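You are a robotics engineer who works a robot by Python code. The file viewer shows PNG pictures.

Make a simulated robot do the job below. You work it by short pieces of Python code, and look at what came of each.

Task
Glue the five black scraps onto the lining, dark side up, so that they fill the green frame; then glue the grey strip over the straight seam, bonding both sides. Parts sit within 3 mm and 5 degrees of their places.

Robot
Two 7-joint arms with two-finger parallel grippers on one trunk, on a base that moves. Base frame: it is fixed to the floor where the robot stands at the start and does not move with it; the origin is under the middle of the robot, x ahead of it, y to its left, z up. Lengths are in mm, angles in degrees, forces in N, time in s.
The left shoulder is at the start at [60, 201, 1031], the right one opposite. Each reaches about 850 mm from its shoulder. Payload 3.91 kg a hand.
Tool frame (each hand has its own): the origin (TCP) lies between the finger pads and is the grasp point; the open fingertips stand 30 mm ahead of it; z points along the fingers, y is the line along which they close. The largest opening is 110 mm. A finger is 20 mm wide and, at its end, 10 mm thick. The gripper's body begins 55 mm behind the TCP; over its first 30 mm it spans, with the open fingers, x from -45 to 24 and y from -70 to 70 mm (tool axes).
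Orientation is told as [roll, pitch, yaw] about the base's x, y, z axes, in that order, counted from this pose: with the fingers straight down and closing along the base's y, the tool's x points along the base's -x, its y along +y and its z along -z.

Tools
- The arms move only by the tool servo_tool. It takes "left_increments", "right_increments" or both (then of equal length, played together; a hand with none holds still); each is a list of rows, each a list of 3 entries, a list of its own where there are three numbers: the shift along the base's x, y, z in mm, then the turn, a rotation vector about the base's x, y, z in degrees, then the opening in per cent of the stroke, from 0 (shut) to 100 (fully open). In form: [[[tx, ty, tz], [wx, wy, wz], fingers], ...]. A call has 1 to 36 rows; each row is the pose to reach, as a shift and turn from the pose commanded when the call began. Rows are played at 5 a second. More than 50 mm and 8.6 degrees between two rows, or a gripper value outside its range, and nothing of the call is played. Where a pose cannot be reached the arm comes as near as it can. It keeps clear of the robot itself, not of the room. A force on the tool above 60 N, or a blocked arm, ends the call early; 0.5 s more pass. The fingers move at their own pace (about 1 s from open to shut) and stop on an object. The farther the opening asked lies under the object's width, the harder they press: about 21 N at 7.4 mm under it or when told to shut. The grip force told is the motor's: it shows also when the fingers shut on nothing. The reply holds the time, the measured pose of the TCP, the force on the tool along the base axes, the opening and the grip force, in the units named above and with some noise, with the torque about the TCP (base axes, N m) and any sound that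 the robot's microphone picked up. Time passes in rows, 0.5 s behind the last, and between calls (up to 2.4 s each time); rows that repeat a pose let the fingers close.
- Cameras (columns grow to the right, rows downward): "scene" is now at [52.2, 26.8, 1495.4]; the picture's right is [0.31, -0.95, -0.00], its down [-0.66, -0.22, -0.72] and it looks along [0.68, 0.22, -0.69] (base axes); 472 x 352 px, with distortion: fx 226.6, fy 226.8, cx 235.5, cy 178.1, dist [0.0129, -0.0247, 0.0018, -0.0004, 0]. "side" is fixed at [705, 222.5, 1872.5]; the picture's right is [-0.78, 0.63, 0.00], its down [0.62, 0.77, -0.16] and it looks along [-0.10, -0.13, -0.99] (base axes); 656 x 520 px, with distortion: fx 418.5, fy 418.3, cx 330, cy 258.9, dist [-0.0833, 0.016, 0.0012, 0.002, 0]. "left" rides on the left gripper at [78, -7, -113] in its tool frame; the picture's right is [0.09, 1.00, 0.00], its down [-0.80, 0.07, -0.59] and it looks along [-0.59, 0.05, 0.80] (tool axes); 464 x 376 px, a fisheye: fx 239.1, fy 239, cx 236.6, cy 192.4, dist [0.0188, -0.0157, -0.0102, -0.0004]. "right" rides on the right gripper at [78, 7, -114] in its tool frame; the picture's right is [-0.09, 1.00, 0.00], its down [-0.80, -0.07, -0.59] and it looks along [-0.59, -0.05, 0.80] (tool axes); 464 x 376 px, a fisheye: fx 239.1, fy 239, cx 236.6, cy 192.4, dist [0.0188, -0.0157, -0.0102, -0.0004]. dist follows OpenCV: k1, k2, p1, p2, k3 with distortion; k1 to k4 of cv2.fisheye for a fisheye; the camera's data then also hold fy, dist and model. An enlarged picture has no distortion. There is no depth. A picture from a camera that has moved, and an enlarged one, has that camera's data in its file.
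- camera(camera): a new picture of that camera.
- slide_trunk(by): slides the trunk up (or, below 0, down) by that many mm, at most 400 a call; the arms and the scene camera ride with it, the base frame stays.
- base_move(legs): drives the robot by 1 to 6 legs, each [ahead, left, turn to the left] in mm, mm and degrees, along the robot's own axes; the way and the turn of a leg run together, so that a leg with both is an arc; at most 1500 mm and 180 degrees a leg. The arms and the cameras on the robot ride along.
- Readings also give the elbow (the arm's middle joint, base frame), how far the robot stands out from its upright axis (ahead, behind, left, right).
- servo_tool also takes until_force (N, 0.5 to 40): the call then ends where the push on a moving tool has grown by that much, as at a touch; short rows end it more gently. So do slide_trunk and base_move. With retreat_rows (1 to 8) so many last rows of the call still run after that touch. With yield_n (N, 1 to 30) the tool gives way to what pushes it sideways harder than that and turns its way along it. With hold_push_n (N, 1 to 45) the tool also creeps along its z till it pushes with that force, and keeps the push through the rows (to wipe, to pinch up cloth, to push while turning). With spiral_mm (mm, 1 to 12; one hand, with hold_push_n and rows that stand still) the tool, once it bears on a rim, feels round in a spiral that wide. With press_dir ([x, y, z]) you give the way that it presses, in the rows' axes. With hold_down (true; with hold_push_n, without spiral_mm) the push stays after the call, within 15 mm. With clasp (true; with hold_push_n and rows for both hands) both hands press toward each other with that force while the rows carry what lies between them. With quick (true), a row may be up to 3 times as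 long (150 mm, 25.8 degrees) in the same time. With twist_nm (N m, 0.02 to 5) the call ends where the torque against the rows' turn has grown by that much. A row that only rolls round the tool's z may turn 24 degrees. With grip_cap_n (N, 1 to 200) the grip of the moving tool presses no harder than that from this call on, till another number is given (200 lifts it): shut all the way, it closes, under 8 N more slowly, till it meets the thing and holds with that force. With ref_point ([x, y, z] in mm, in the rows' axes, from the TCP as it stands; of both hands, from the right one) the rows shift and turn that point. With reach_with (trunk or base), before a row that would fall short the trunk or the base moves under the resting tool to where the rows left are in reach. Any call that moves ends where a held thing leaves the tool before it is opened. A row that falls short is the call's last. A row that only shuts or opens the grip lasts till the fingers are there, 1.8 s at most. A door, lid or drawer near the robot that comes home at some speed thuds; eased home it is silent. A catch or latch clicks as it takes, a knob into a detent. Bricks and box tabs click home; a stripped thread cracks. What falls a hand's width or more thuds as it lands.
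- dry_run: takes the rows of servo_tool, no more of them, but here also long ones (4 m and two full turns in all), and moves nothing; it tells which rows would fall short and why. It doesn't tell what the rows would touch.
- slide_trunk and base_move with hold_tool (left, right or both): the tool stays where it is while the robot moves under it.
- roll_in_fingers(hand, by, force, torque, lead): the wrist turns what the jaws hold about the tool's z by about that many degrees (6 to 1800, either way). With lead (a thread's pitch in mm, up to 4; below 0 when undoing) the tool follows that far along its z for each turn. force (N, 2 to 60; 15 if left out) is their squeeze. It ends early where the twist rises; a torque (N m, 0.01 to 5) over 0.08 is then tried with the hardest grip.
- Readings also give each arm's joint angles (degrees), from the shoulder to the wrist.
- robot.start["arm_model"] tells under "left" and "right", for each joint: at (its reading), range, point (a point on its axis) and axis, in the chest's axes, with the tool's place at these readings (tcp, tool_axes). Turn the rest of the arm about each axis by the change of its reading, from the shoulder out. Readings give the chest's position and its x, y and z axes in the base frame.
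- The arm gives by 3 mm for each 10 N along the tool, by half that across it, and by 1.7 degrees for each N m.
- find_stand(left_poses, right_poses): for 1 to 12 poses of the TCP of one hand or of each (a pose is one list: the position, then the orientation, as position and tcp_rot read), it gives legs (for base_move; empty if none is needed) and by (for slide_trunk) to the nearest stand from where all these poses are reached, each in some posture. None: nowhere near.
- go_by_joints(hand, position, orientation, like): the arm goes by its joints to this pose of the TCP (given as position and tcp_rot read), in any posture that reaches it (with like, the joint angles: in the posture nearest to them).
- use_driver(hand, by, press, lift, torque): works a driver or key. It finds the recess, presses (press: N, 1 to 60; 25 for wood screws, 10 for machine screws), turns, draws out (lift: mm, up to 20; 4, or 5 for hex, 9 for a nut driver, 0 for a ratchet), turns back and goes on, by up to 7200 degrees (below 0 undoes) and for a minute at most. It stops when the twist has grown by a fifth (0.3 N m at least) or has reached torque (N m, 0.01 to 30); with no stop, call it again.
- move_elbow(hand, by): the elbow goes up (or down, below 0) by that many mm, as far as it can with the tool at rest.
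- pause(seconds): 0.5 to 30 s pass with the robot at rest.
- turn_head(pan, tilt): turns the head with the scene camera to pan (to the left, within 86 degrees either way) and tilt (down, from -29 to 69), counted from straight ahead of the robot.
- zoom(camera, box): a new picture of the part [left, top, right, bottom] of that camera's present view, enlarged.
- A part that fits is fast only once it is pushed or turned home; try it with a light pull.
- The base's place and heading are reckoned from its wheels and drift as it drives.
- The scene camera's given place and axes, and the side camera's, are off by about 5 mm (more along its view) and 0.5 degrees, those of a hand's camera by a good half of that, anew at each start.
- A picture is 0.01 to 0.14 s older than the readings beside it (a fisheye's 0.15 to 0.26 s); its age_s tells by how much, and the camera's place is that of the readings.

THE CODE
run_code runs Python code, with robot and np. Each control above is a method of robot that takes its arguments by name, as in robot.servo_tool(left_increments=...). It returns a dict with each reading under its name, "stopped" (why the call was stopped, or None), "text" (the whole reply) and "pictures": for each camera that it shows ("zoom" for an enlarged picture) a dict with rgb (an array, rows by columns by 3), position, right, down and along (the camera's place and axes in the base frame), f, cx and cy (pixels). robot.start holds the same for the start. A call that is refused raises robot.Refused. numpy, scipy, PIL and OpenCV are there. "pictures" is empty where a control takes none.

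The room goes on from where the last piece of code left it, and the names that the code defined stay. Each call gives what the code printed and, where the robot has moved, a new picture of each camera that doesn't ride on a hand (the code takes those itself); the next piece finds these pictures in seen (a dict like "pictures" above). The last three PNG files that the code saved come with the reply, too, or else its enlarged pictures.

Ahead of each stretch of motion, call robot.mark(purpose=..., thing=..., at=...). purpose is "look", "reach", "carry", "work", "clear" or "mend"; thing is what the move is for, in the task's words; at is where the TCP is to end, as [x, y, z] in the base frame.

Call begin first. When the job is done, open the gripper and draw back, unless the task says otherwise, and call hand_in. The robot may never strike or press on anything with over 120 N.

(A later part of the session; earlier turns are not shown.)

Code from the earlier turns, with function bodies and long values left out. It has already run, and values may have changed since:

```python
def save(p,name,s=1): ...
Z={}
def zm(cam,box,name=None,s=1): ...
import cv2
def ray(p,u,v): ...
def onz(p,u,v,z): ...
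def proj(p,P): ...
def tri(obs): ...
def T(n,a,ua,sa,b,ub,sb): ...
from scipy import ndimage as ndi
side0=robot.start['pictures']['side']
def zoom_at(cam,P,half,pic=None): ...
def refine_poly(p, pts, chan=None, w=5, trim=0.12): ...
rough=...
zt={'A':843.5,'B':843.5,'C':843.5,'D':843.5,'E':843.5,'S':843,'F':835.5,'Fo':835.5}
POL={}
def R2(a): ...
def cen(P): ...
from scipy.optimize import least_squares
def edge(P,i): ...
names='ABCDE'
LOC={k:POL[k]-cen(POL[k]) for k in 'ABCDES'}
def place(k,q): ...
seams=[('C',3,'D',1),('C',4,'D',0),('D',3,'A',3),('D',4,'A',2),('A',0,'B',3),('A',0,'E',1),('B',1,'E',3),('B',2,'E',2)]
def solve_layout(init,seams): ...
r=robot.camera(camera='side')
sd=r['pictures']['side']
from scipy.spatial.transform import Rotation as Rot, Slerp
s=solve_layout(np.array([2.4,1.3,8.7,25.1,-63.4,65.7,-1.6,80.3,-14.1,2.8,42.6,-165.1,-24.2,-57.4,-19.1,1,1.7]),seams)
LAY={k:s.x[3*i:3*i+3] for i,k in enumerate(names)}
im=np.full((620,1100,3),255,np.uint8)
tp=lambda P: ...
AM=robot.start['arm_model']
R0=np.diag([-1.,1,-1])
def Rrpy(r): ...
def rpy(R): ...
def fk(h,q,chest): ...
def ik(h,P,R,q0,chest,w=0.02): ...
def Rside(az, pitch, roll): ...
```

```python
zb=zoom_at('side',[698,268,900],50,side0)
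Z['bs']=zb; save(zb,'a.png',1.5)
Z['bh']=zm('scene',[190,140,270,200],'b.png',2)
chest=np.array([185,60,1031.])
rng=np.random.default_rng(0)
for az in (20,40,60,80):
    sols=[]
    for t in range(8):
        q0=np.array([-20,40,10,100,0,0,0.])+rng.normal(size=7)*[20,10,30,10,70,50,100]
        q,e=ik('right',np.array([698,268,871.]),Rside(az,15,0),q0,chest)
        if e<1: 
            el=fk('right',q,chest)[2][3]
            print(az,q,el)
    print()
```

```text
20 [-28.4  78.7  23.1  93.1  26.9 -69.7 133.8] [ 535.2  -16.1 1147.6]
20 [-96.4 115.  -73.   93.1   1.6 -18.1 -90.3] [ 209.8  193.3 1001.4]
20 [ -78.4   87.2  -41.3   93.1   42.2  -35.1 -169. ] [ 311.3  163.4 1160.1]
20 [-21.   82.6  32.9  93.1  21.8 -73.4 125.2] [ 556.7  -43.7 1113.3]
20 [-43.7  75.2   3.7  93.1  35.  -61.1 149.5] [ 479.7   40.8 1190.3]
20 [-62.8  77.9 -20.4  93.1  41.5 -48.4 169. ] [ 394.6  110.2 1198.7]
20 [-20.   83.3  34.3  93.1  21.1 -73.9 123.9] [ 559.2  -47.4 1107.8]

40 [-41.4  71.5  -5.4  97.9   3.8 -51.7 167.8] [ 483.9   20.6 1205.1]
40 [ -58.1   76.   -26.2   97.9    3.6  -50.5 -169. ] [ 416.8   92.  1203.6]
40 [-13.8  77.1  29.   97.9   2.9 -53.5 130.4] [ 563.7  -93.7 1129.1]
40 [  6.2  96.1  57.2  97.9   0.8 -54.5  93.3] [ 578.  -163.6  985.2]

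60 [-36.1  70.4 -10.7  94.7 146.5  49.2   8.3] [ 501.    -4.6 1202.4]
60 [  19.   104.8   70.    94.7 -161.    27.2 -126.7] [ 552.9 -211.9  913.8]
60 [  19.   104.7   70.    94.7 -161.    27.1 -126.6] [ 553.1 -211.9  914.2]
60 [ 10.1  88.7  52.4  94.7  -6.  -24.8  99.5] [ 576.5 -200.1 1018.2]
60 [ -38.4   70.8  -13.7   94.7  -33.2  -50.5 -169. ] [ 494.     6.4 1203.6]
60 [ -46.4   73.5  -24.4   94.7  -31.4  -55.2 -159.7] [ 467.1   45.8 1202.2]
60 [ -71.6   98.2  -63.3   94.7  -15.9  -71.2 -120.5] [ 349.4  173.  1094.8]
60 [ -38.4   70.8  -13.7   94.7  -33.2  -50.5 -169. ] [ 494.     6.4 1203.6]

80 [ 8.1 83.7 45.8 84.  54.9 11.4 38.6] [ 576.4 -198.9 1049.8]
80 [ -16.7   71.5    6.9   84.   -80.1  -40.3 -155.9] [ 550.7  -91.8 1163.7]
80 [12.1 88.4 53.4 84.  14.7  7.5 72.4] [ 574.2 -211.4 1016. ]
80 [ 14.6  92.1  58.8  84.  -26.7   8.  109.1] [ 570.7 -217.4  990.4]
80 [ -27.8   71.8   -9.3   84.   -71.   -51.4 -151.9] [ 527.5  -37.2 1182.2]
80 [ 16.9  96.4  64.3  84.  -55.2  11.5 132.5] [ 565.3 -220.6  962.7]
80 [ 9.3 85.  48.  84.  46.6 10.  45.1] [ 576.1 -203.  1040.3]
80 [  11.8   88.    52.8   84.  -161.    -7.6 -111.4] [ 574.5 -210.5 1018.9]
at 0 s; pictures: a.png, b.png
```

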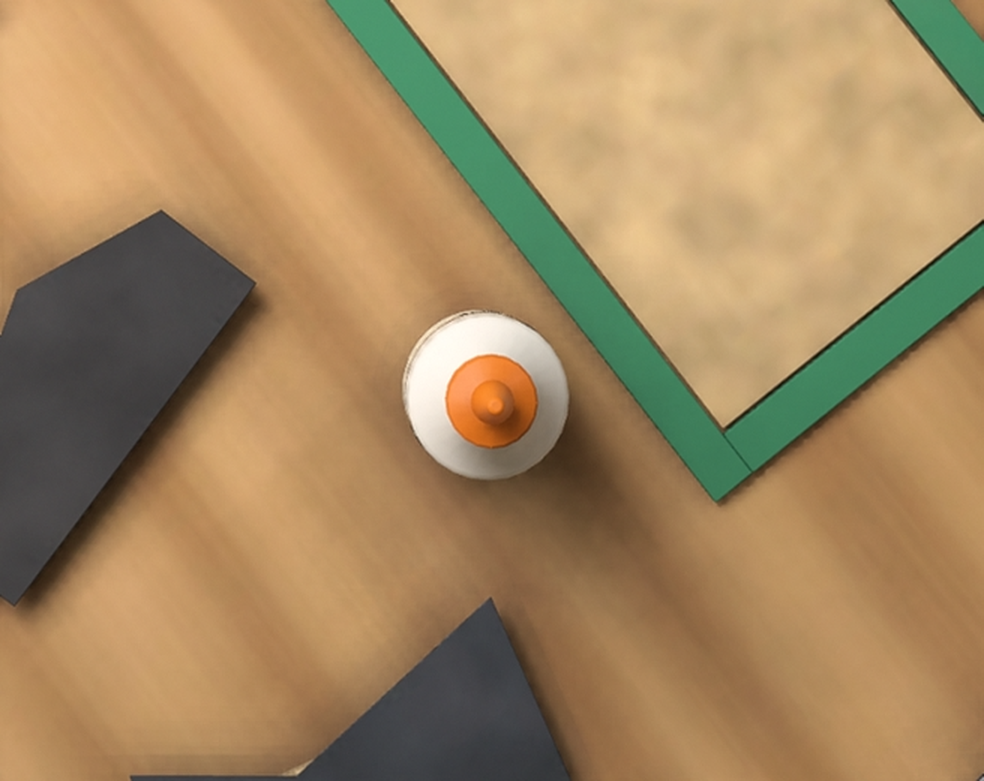

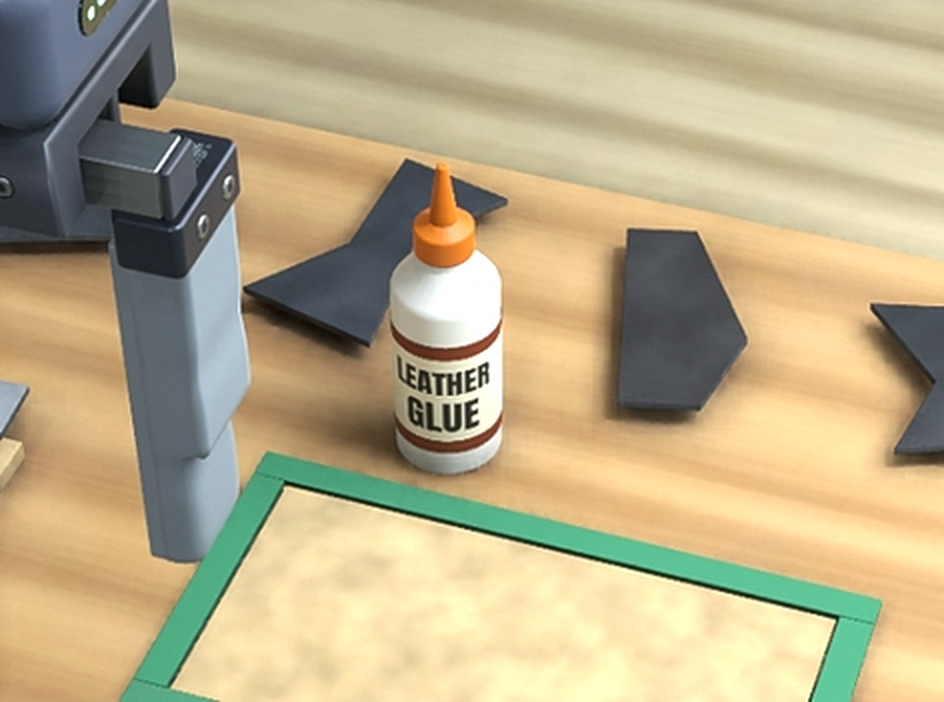

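```python
zb=Z['bs'];print(onz(zb,(405+568)/2/1.5,(312+479)/2/1.5,910),np.linalg.norm(onz(zb,405/1.5,395/1.5,910)-onz(zb,568/1.5,395/1.5,910)))
print('tip',onz(zb,495/1.5,405/1.5,957))
print(proj(Z['bh'],[[698.9,270.5,z] for z in (833,845,875,905,920,935,957)])*2)
L0=robot.camera(camera='left');print({k:(v if k!='rgb' else v.shape) for k,v in L0['pictures']['left'].items()});print(L0.keys())
robot.mark(purpose='reach',thing='glue bottle and black scraps',at=[539,-65,1169])
r=robot.base_move(legs=[[180,50,0]]);print(r['text'])
L1=robot.camera(camera='left');save(L1['pictures']['left'],'a.png',2)
R1=robot.camera(camera='right');save(R1['pictures']['right'],'b.png',2)
```

```text
[699.8 268.  910. ] 38.09363443762002
tip [699.9 268.6 957. ]
[[453.4 438. ]
 [452.6 413.8]
 [450.8 351.5]
 [448.8 286.2]
 [447.8 252.4]
 [446.7 217.9]
 [445.2 165.7]]
{'position': array([ 283. ,  254.5, 1284.4]), 'right': array([-0.1,  1. ,  0. ]), 'down': array([0.8, 0.1, 0.6]), 'along': array([ 0.6,  0.1, -0.8]), 'f': 239.1, 'cx': 236.6, 'cy': 192.4, 'fy': 239.0, 'dist': array([ 0., -0., -0., -0.]), 'model': 'fisheye', 'age_s': 0.186, 'rgb': (376, 464, 3)}
dict_keys(['stopped', 'text', 'taken', 'pictures'])
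clock: 1.9
left_position: [545.8, 311.8, 1171.0]
left_tcp_rot: [0.0, 0.2, 0.0]
left_contact_force: [0.2, -0.6, 0.5]
left_wrist_torque: [0.0, 0.02, -0.04]
left_grip_width: 109.8
left_finger_force: 0.1
left_joint angles: [-8.0, -0.7, 3.9, 89.4, -19.6, 95.3, 10.7]
left_elbow: [238.7, 370.8, 1347.4]
right_position: [543.2, -63.5, 1169.7]
right_tcp_rot: [0.0, 0.2, 0.0]
right_contact_force: [0.4, 0.0, 0.0]
right_wrist_torque: [0.01, -0.02, 0.02]
right_grip_width: 110.1
right_finger_force: 0.1
right_joint angles: [-22.4, 8.5, 12.9, 89.2, -18.2, 94.4, 35.9]
right_elbow: [288.8, -247.5, 1351.9]
trunk travel left (down, up): [-475.0, 115.0]
robot x, y, heading: [182.6, 50.1, 0.0]
stands out: [413.0, 287.0, 386.0, 374.0]
chest position: [186.3, 51.2, 1030.2]
chest axes: [[1.0, 0.0005, -0.0016], [-0.0005, 1.0, -0.0004], [0.0016, 0.0004, 1.0]]
head pan, tilt: [18.2, 43.9]
at 2 s; pictures: scene, side, a.png, b.png
```

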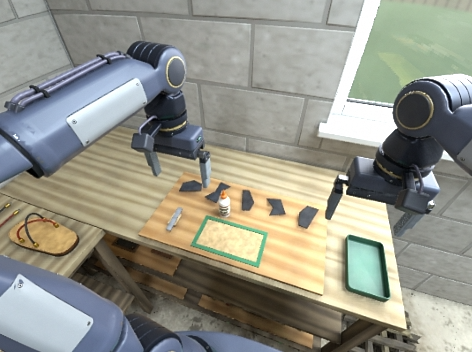

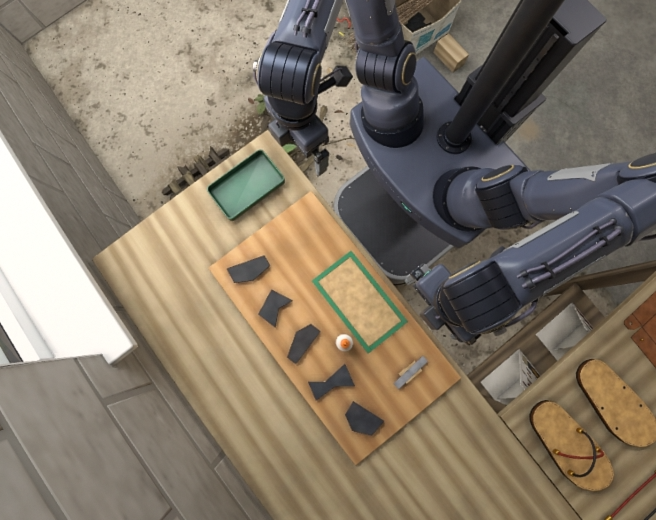

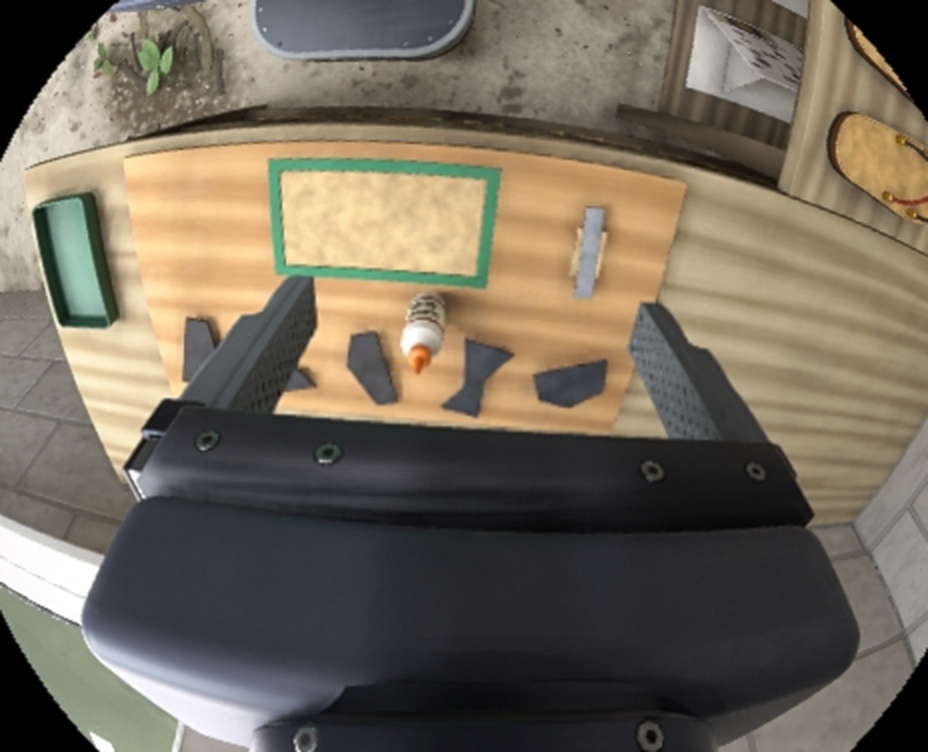

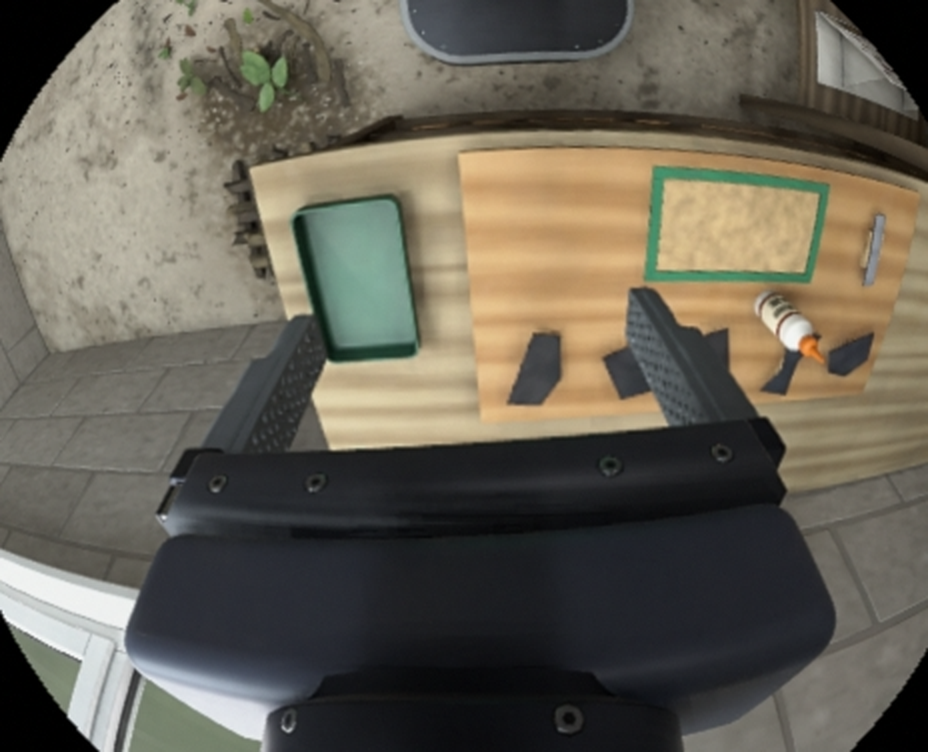

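```python
def W3(P,z): return np.c_[P,np.full(len(P),z)]
def zoom_pts(cam,Ps,margin=8,minhalf=None):
    pic=robot.camera(camera=cam)['pictures'][cam]
    uv=proj(pic,Ps);H,W=pic['rgb'].shape[:2]
    lo=uv.min(0)-margin;hi=uv.max(0)+margin
    c=(lo+hi)/2;hw=max((hi-lo)[0]/2,(hi-lo)[1]/2*W/H,minhalf or W/12);hh=hw*H/W
    box=[int(max(c[0]-hw,0)),int(max(c[1]-hh,0)),int(min(c[0]+hw,W)),int(min(c[1]+hh,H))]
    return zm(cam,box)
green=lambda im:(im[...,1]-im[...,0])/(im.sum(2)+20)
dark=lambda im:(im[...,0]-im[...,2])/(im.sum(2)+20)
FO=W3(POL['Fo'],835.5);FI=W3(POL['F'],835.5)
V={}
ims=[]
for c in ('left','right','scene'):
    z=zoom_pts(c,FO,10);V[c]=z
    im=z['rgb'].copy()
    for P in (FO,FI):
        for u,v in proj(z,P): cv2.circle(im,(int(round(u)),int(round(v))),2,(255,0,0),-1)
    save(im,c+'.png',2);print(c,z['f'],z['position'])
```

```text
left 660.0 [ 468.2  305.2 1284.3]
right 541.2 [ 466.1  -57.7 1281.8]
scene 1093.2 [ 236.4   77.3 1495.4]
at 2 s; pictures: left.png, right.png, scene.png
```

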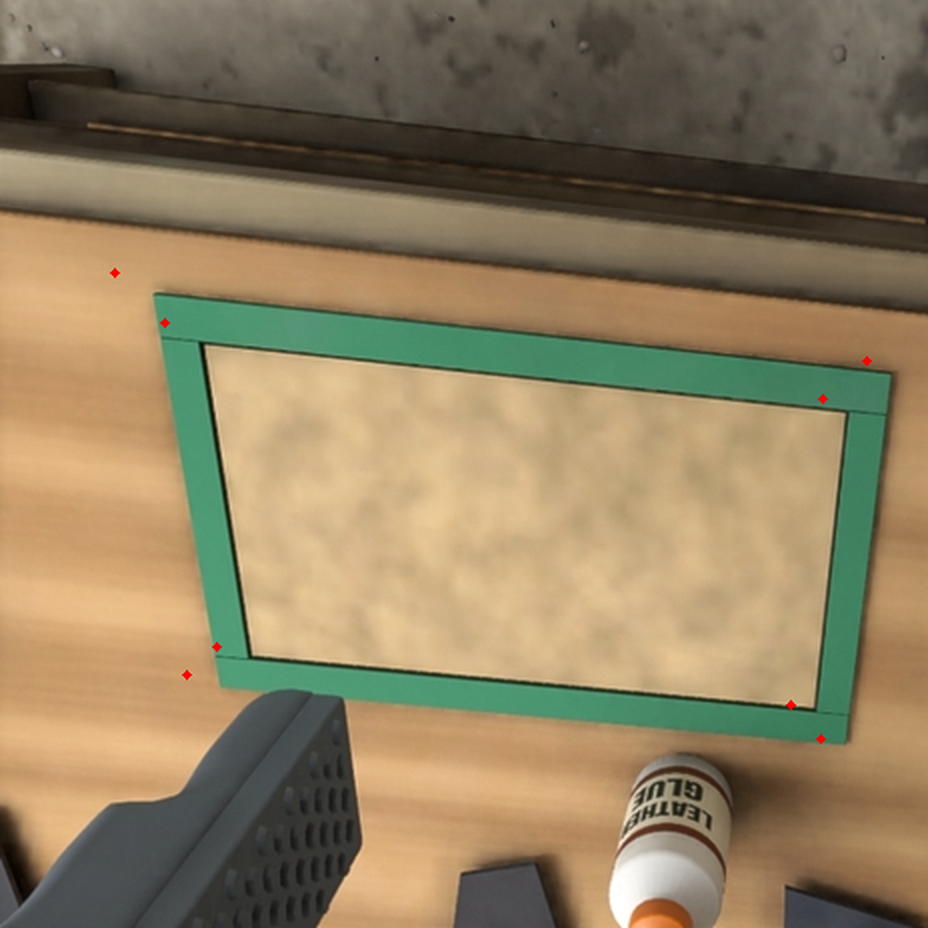

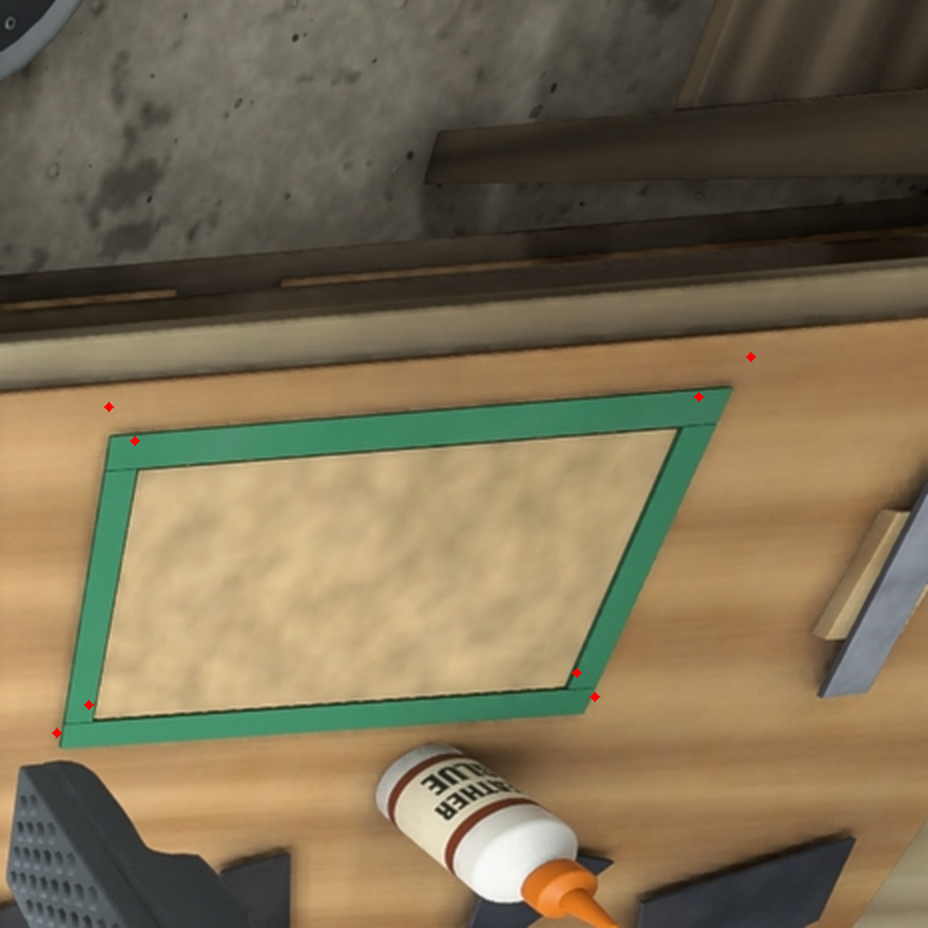

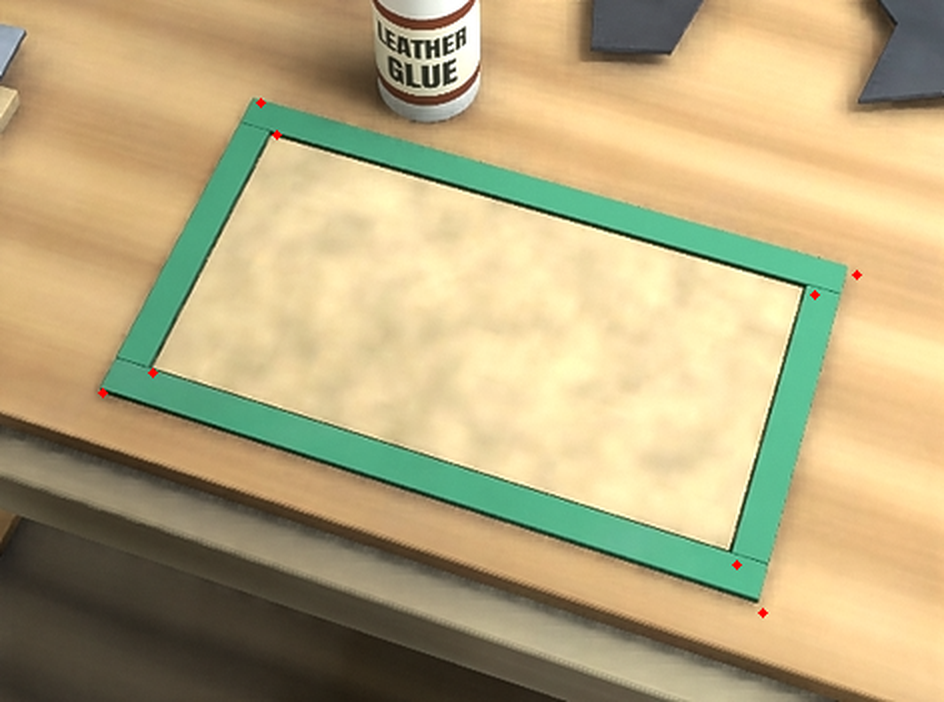

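```python
pk={'left':([(153,293),(892,374),(846,744),(221,688)],[(201,342),(847,410),(817,712),(246,659)]),
'right':([(110,435),(732,387),(585,712),(61,747)],[(138,469),(679,428),(570,689),(94,720)]),
'scene':([(758,597),(101,387),(253,98),(848,265)],[(732,550),(150,367),(270,130),(806,284)])}
OB={}
for c in pk:
    OB[c]=[refine_poly(V[c],(np.array(p)+.5)/2-.5,green,w=2.5) for p in pk[c]]
    print(c,np.abs(OB[c][0]-((np.array(pk[c][0])+.5)/2-.5)).max(),np.abs(OB[c][1]-((np.array(pk[c][1])+.5)/2-.5)).max())
for cs in (('left','right'),('left','scene'),('right','scene'),('left','right','scene')):
    print(cs)
    X=[]
    for i in range(4):
        x,e=tri([(V[c],*OB[c][0][i]) for c in cs]);print(x,e);X.append(x)
    X=np.array(X);print(np.linalg.norm(X-np.roll(X,1,0),axis=1))
for c in pk:
    z=V[c];K=np.array([[z['f'],0,z['cx']],[0,z['f'],z['cy']],[0,0,1]])
    ob=np.array([[-63,-113,0],[-63,113,0],[63,113,0],[63,-113,0],[-51,-101,0],[-51,101,0],[51,101,0],[51,-101,0]],float)
    ok,rv,tv=cv2.solvePnP(ob,np.vstack(OB[c]),K,None,flags=cv2.SOLVEPNP_IPPE)
    rv,tv=cv2.solvePnPRefineLM(ob,np.vstack(OB[c]),K,None,rv,tv)
    Rc=np.array([z['right'],z['down'],z['along']]).T
    print(c,Rc@tv[:,0]+z['position'],np.round(Rot.from_matrix(Rc@cv2.Rodrigues(rv)[0]).as_rotvec(degrees=True),2).tolist())
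```

```text
left 0.9910068682692383 1.9153145789075126
right 1.111568870672908 2.0170971054208735
scene 2.05029098599681 1.8256102015918856
('left', 'right')
[550.  109.3 825.9] [2.8, 2.8]
[553.6 339.5 821.9] [3.5, 3.5]
[682.9 338.5 820.2] [2.4, 2.4]
[677.7 107.5 825. ] [1.8, 1.8]
[127.8 230.3 129.3 231.1]
('left', 'scene')
[548.8 107.4 822.9] [1.4, 1.4]
[551.4 338.5 821.1] [1.7, 1.7]
[682.  338.  818.8] [1.2, 1.2]
[677.8 106.2 822.5] [0.9, 0.9]
[129.  231.1 130.7 231.8]
('right', 'scene')
[551.3 108.  825. ] [2.3, 2.3]
[555.5 339.3 820.2] [2.5, 2.5]
[683.6 337.5 820.9] [1.5, 1.5]
[677.8 106.4 826.4] [1.4, 1.4]
[126.5 231.4 128.2 231.2]
('left', 'right', 'scene')
[549.9 108.3 824.9] [2.7, 3.3, 1.8]
[553.4 339.  821.2] [3.3, 3.9, 1.5]
[682.8 338.  820. ] [2.4, 2.6, 0.9]
[677.8 106.9 824.6] [1.7, 2.0, 1.1]
[127.9 230.7 129.4 231.2]
left [610.5 224.8 832. ] [-0.08, -0.04, -0.57]
right [618.  221.9 825.7] [0.16, -0.01, -0.84]
scene [610.  219.1 832.4] [0.21, 0.11, -0.33]
at 2 s; pictures: none, as the robot has not moved
```

```python
ST={'r':r}
CMD={}
def meas(h,r=None):
    r=r or ST['r'];return np.array(r[h+'_position'],float),Rrpy(r[h+'_tcp_rot'])
for h in ('left','right'):
    p,R=meas(h);CMD[h]=[p,R,100.]
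def gen(h,wps,v=40,w=7.5,ramp=3,blend=2,n=None,start=None):
    # wps: list of (pos,R,open%) ; smooth rows through them
    pts=[tuple(start or CMD[h])]
    for p,R,g in wps: pts.append((pts[-1][0] if p is None else np.array(p,float),pts[-1][1] if R is None else R,pts[-1][2] if g is None else g))
    vs=v if np.ndim(v) else [v]*len(wps)
    d=[max(np.linalg.norm(b[0]-a[0])/vv,np.degrees(Rot.from_matrix(b[1]@a[1].T).magnitude())/w,1e-3) for a,b,vv in zip(pts,pts[1:],vs)]
    S=np.r_[0,np.cumsum(d)];N=n or int(np.ceil(S[-1]+ramp))
    tt=(np.arange(N*20)+.5)/20;rp=max(min(ramp,N/2),1e-3);sp=np.minimum(1,np.minimum(tt/rp,(N-tt)/rp));s=np.cumsum(sp);s=s/s[-1]*S[-1];s=s[19::20]
    sl=Slerp(S,Rot.from_matrix([p[1] for p in pts]));PP=np.array([p[0] for p in pts]);G=[p[2] for p in pts]
    out=[]
    for x in s:
        x=min(x,S[-1]);b=min(blend/2,x,S[-1]-x);xs=np.clip(x+np.linspace(-b,b,7),0,S[-1])
        P=np.mean([np.interp(xs,S,PP[:,i]) for i in range(3)],1)
        k=min(max(np.searchsorted(S,x-1e-9),1),len(S)-1)
        out.append((P,sl(xs).mean().as_matrix(),float(G[k])))
    return out
def torows(h,tr):
    p0,R0_,_=CMD[h]
    return [[(p-p0).round(3).tolist(),Rot.from_matrix(R@R0_.T).as_rotvec(degrees=True).round(3).tolist(),float(g)] for p,R,g in tr]
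def pad(T):
    n=max(len(t) for t in T.values());return {h:list(t)+[t[-1]]*(n-len(t)) for h,t in T.items()}
def dry(**T):
    T=pad(T);r=robot.dry_run(**{h+'_increments':torows(h,t) for h,t in T.items()});print(len(list(T.values())[0]),'rows:',r['text']);return r
def show(r,hs=('left','right')):
    print('t',r['clock'],'stopped:',r['stopped'],'chest',r['chest position'])
    for h in hs: print(h,r[h+'_position'],r[h+'_tcp_rot'],'F',r[h+'_contact_force'],'w',r[h+'_grip_width'],'gf',r[h+'_finger_force'],'q',r[h+'_joint angles'],'cmd',CMD[h][0])
def go(left=None,right=None,quiet=False,**kw):
    T=pad({h:t for h,t in (('left',left),('right',right)) if t})
    r=robot.servo_tool(**{h+'_increments':torows(h,t) for h,t in T.items()},**kw);ST['r']=r
    for h,t in T.items():
        if r['stopped'] or kw.get('hold_push_n'): p,R=meas(h);CMD[h]=[p,t[-1][1] if np.allclose(t[0][1],t[-1][1],atol=1e-3) else R,t[-1][2]]
        else: CMD[h]=list(t[-1])
    if not quiet: show(r,T.keys())
    return r
def simik(h,tr,q=None,every=3):
    q=np.array(q if q is not None else ST['r'][h+'_joint angles']);ch=np.array(ST['r']['chest position'])
    for i,(p,R,g) in enumerate(tr):
        q,e=ik(h,p,R,q,ch)
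        if i%every==0 or i==len(tr)-1 or e>1: print(i,p,q,round(e,1),'elbow',fk(h,q,ch)[2][3])
    return q
# rough world from side-camera measures -> robot frame
Fc=POL['F'].mean(0)
def s2w(P,c=np.array([613,223.]),th=0.3,sc=1.008): return (np.array(P)-Fc)@R2(th).T*sc+c
bot=np.r_[s2w([699.8,268.2]),868]
AZ=30
Rg=Rside(AZ,15,0);pre=bot-115*Rg[:,2]+[0,0,15]
trR=gen('right',[(pre+[-20,-70,110],Rside(AZ+10,45,0),75),(pre,Rg,75)],w=7.8)
simik('right',trR)
Ec=s2w(cen(POL['E']))
trL=gen('left',[(np.r_[Ec-[25,8],1010],Rrpy([0,0,14]),100),(np.r_[Ec,925],Rrpy([0,0,14]),100)],n=len(trR))
dry(left=trL,right=trR);print(bot,Ec)
```

```text
0 [ 543.6  -61.6 1168.4] [-22.5   8.9  12.9  89.  -17.6  94.1  37.2] 0.0 elbow [ 293.2 -246.2 1351. ]
3 [ 549.5  -35.1 1150.2] [-22.3  10.4  11.4  90.8 -11.5  87.5  52.7] 0.0 elbow [ 301.3 -242.7 1350.7]
6 [ 557.    -0.9 1126.8] [-22.5  11.3   9.6  95.3  -4.7  75.9  71.8] 0.0 elbow [ 305.8 -240.5 1350.5]
9 [ 564.6   33.2 1103.4] [-23.9  11.7   8.  101.5   0.2  61.2  90.9] 0.0 elbow [ 307.3 -238.1 1350.9]
12 [ 572.1   67.3 1080. ] [-27.6  12.8   5.9 108.2   2.   44.1 112.2] 0.0 elbow [ 311.  -231.1 1352. ]
15 [ 579.7  101.5 1056.6] [-37.5  15.9  -0.8 113.9  -2.   26.3 140.1] 0.0 elbow [ 318.1 -209.1 1355.2]
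18 [ 587.2  135.6 1033.2] [-63.4  23.8 -24.7 116.8  -2.2  11.2 169. ] 0.0 elbow [ 305.9 -142.  1362.8]
21 [598.6 178.8 978.9] [-69.6  40.7 -26.4 121.4  20.2 -21.2 169. ] 0.0 elbow [ 321.4  -44.5 1342.2]
24 [609.8 218.1 917.2] [-59.6  61.2 -10.4 117.7  27.3 -58.9 169. ] 0.0 elbow [ 394.9   33.6 1271.1]
25 [610.6 220.9 912.8] [-59.   62.8  -9.5 117.   27.5 -61.2 169. ] 0.0 elbow [ 399.7   38.8 1263.9]
26 rows: every row is in reach
[706.8 276.4 868. ] [787.  448.3]
at 2 s; pictures: scene, side
```

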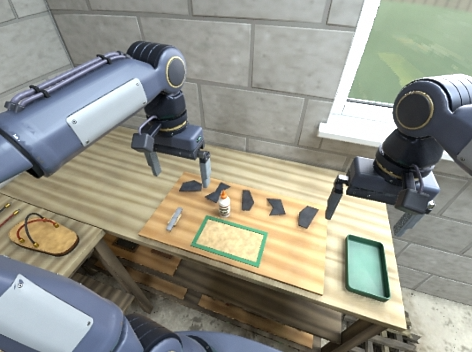

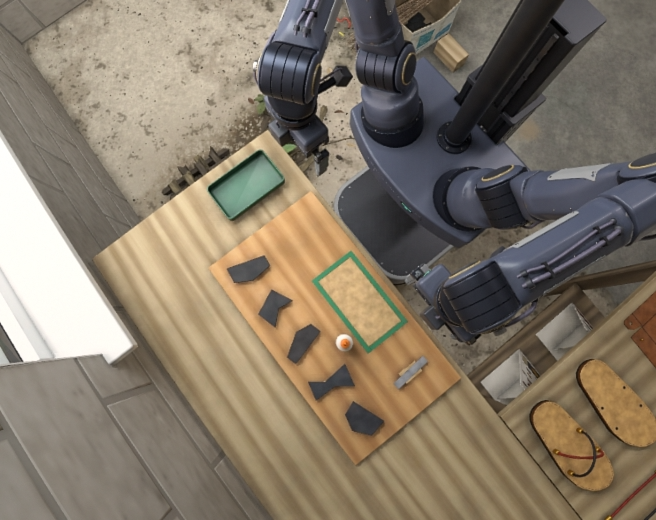

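```python
robot.mark(purpose='reach',thing='glue bottle (right hand), first black scrap (left hand)',at=pre.tolist())
# keep the earlier views of the scraps for calibration
V0={}
for k in 'ES':
    V0[k]=zoom_pts('left',W3(s2w(POL[k]),838),10)
r=go(left=trL,right=trR)
print(r['right_elbow'],r['left_elbow'])
zE=zoom_pts('left',W3(s2w(POL['E']),838),20);save(zE,'a.png',2)
R1=robot.camera(camera='right')['pictures']['right'];save(R1,'b.png',2)
L1=robot.camera(camera='left')['pictures']['left'];save(L1,'c.png',2)
```

```text
t 8.3 stopped: None chest [186.1, 51.4, 1030.3]
left [786.5, 447.4, 926.1] [0.3, 0.1, 13.8] F [-0.4, 0.2, 0.9] w 109.8 gf 0.1 q [12.6, 49.0, -5.8, 52.4, -15.7, 73.6, 1.4] cmd [787.  448.3 925. ]
right [610.3, 218.3, 912.7] [0.2, 74.8, -149.6] F [0.4, -0.6, -0.3] w 83.0 gf 0.1 q [-56.7, 62.1, -7.4, 117.7, 26.7, -62.3, 167.2] cmd [610.6 220.9 912.8]
[409.8, 33.3, 1263.3] [488.3, 380.8, 1221.5]
at 8 s; pictures: scene, side, a.png, b.png, c.png
```

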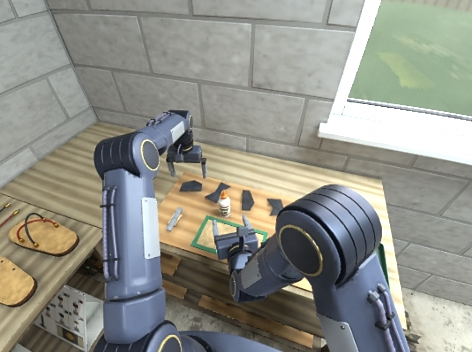

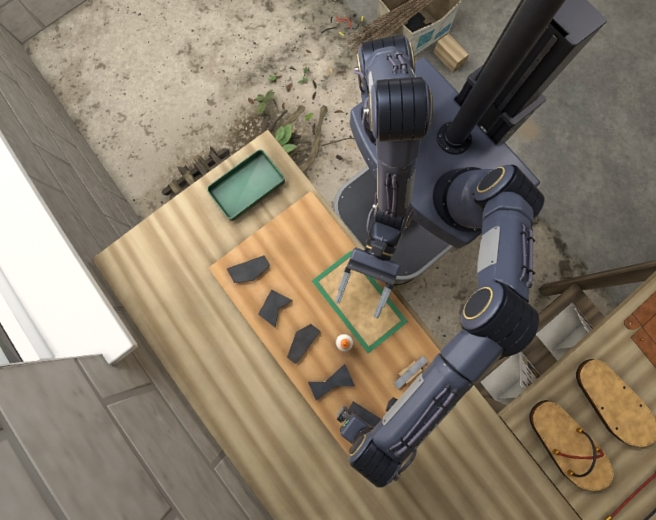

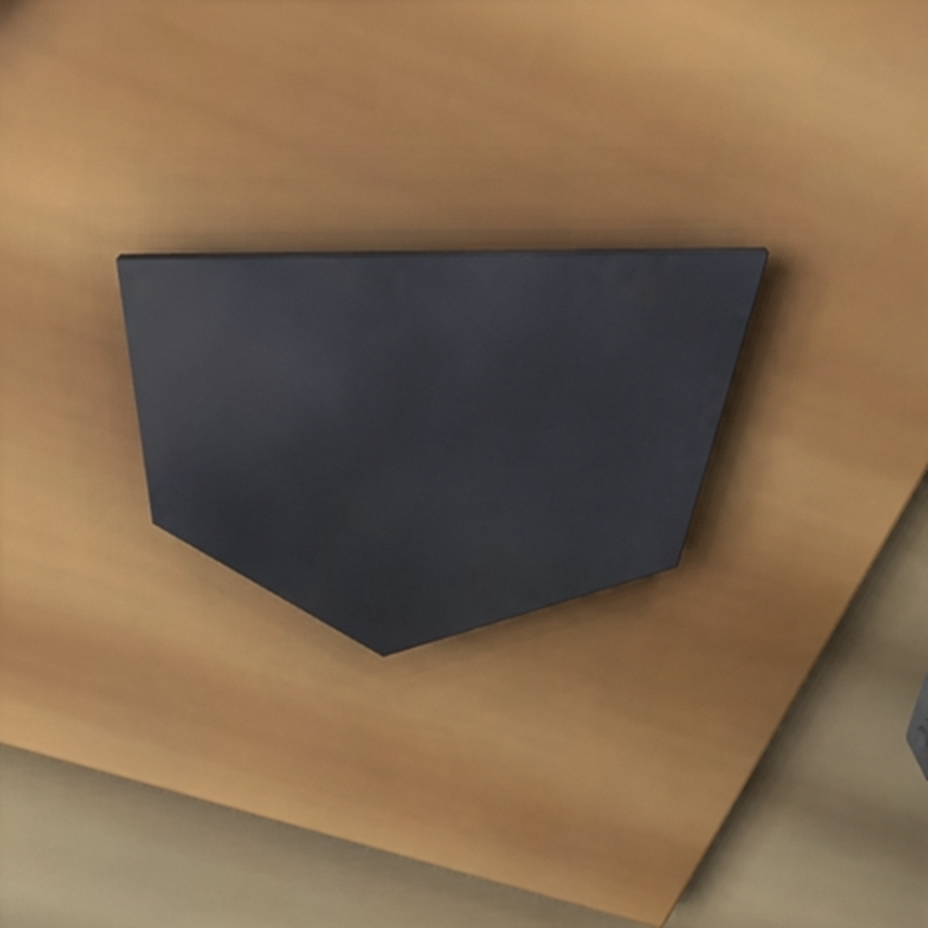

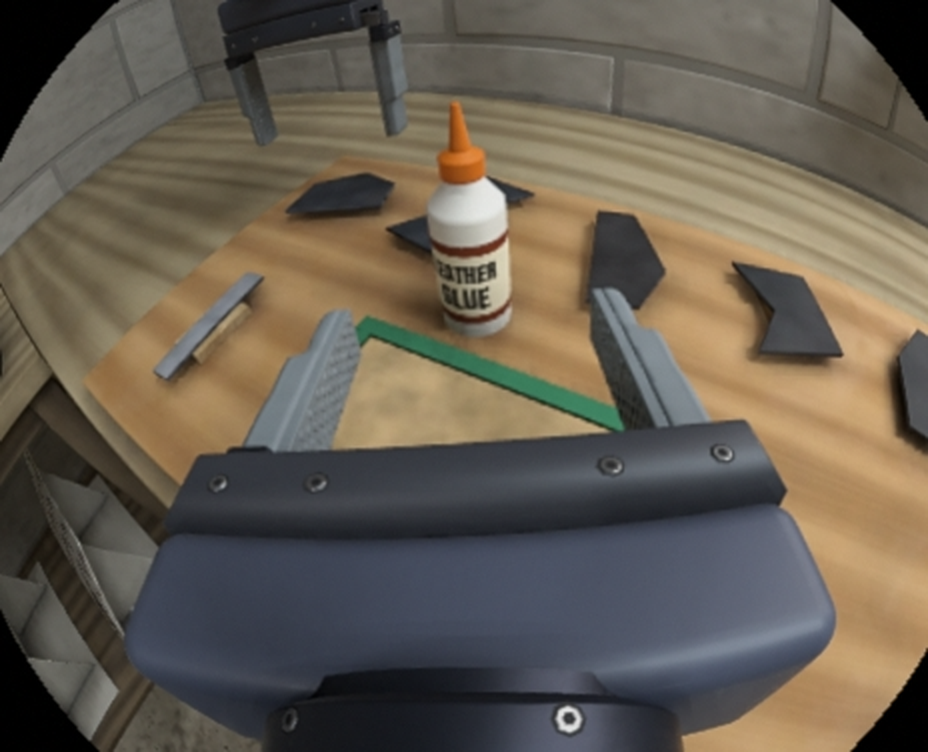

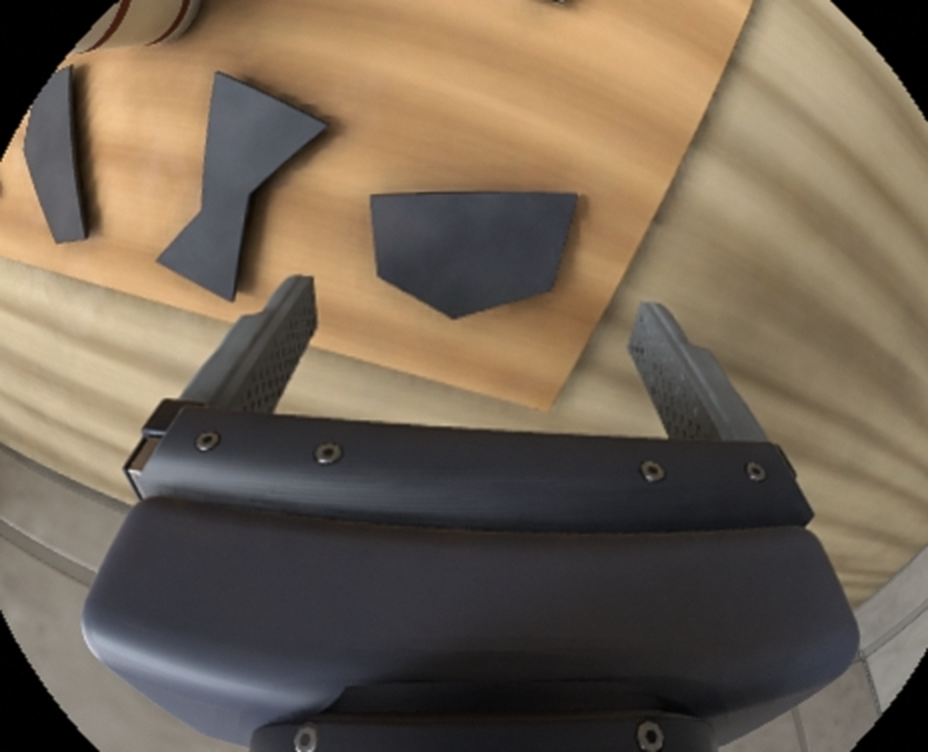

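```python
Z['r_strip']=zm('right',[66,128,146,196],'a.png',2)
Z['r_frame']=zm('right',[165,130,265,205],'b.png',2)
Z['r_B']=zm('right',[355,120,435,190],'c.png',2)
Z['r_bot']=zm('right',[170,45,300,175])
Z['r_E']=zm('right',[105,20,215,120])
Z['r_C']=zm('right',[275,95,355,165])
Z['l_E']=zE
Z['l_D']=zoom_pts('left',W3(s2w(POL['D']),838),12)
Z['l_f1']=zm('left',[115,125,195,195]);Z['l_f2']=zm('left',[290,135,370,205])
```

```text
at 8 s; pictures: a.png, b.png, c.png
```

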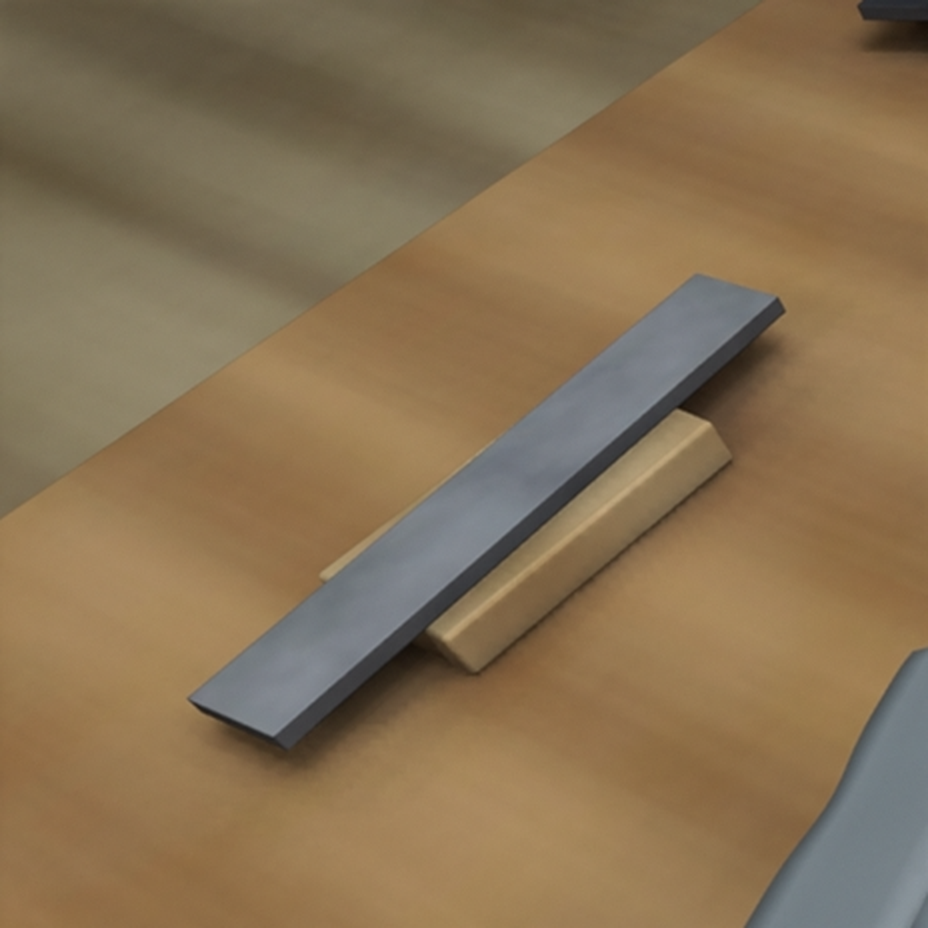

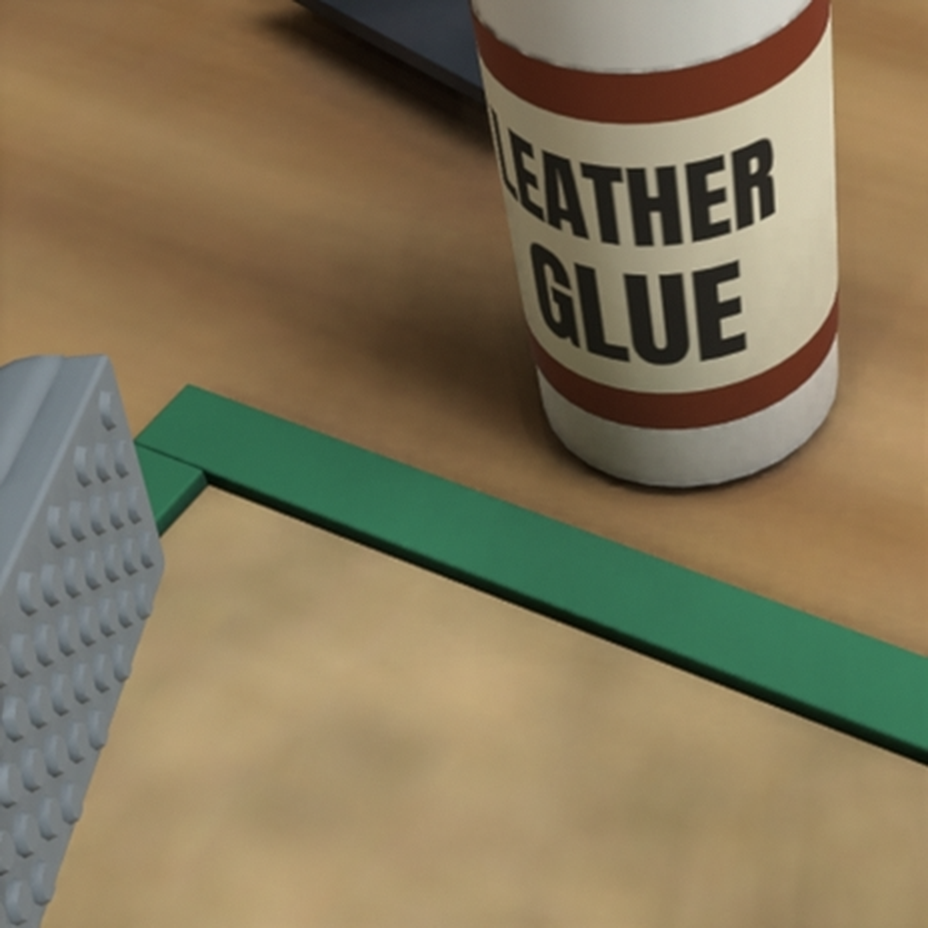

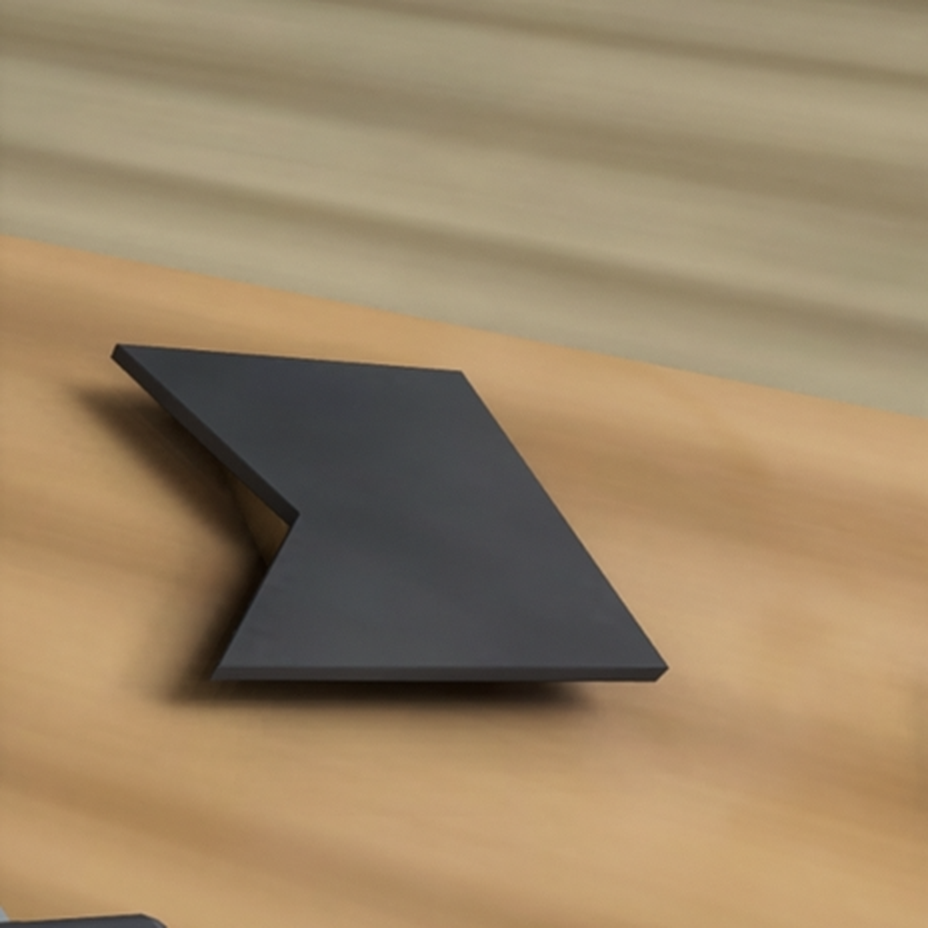

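```python
save(Z['r_bot'],'a.png',2);save(Z['r_E'],'b.png',2);save(np.hstack([Z['l_f1']['rgb'],Z['l_f2']['rgb']]),'c.png',2)
for k in ('r_strip','r_frame','r_B','r_bot','l_f1'): print(k,{a:(np.round(b,3).tolist() if a!='rgb' else b.shape) for a,b in Z[k].items()})
```

```text
r_strip {'position': [536.0, 168.9, 1017.9], 'right': [0.484, -0.871, -0.085], 'down': [-0.713, -0.336, -0.616], 'along': [0.508, 0.358, -0.783], 'f': 943.4, 'cx': 838.5, 'cy': 381.7, 'age_s': 0.232, 'rgb': (464, 464, 3)}
r_frame {'position': [536.0, 168.9, 1017.9], 'right': [0.484, -0.871, -0.085], 'down': [-0.713, -0.336, -0.616], 'along': [0.508, 0.358, -0.783], 'f': 1060.2, 'cx': 334.5, 'cy': 349.0, 'age_s': 0.232, 'rgb': (464, 464, 3)}
r_B {'position': [536.0, 168.9, 1017.9], 'right': [0.484, -0.871, -0.085], 'down': [-0.713, -0.336, -0.616], 'along': [0.508, 0.358, -0.783], 'f': 765.5, 'cx': -411.9, 'cy': 395.7, 'age_s': 0.232, 'rgb': (464, 464, 3)}
r_bot {'position': [536.0, 168.9, 1017.9], 'right': [0.484, -0.871, -0.085], 'down': [-0.713, -0.336, -0.616], 'along': [0.508, 0.358, -0.783], 'f': 708.5, 'cx': 237.8, 'cy': 515.3, 'age_s': 0.232, 'rgb': (464, 464, 3)}
l_f1 {'position': [713.2, 420.5, 1038.4], 'right': [-0.324, 0.946, 0.001], 'down': [0.763, 0.26, 0.592], 'along': [0.56, 0.192, -0.806], 'f': 1171.5, 'cx': 669.5, 'cy': 410.6, 'age_s': 0.194, 'rgb': (464, 464, 3)}
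at 8 s; pictures: a.png, b.png, c.png
```

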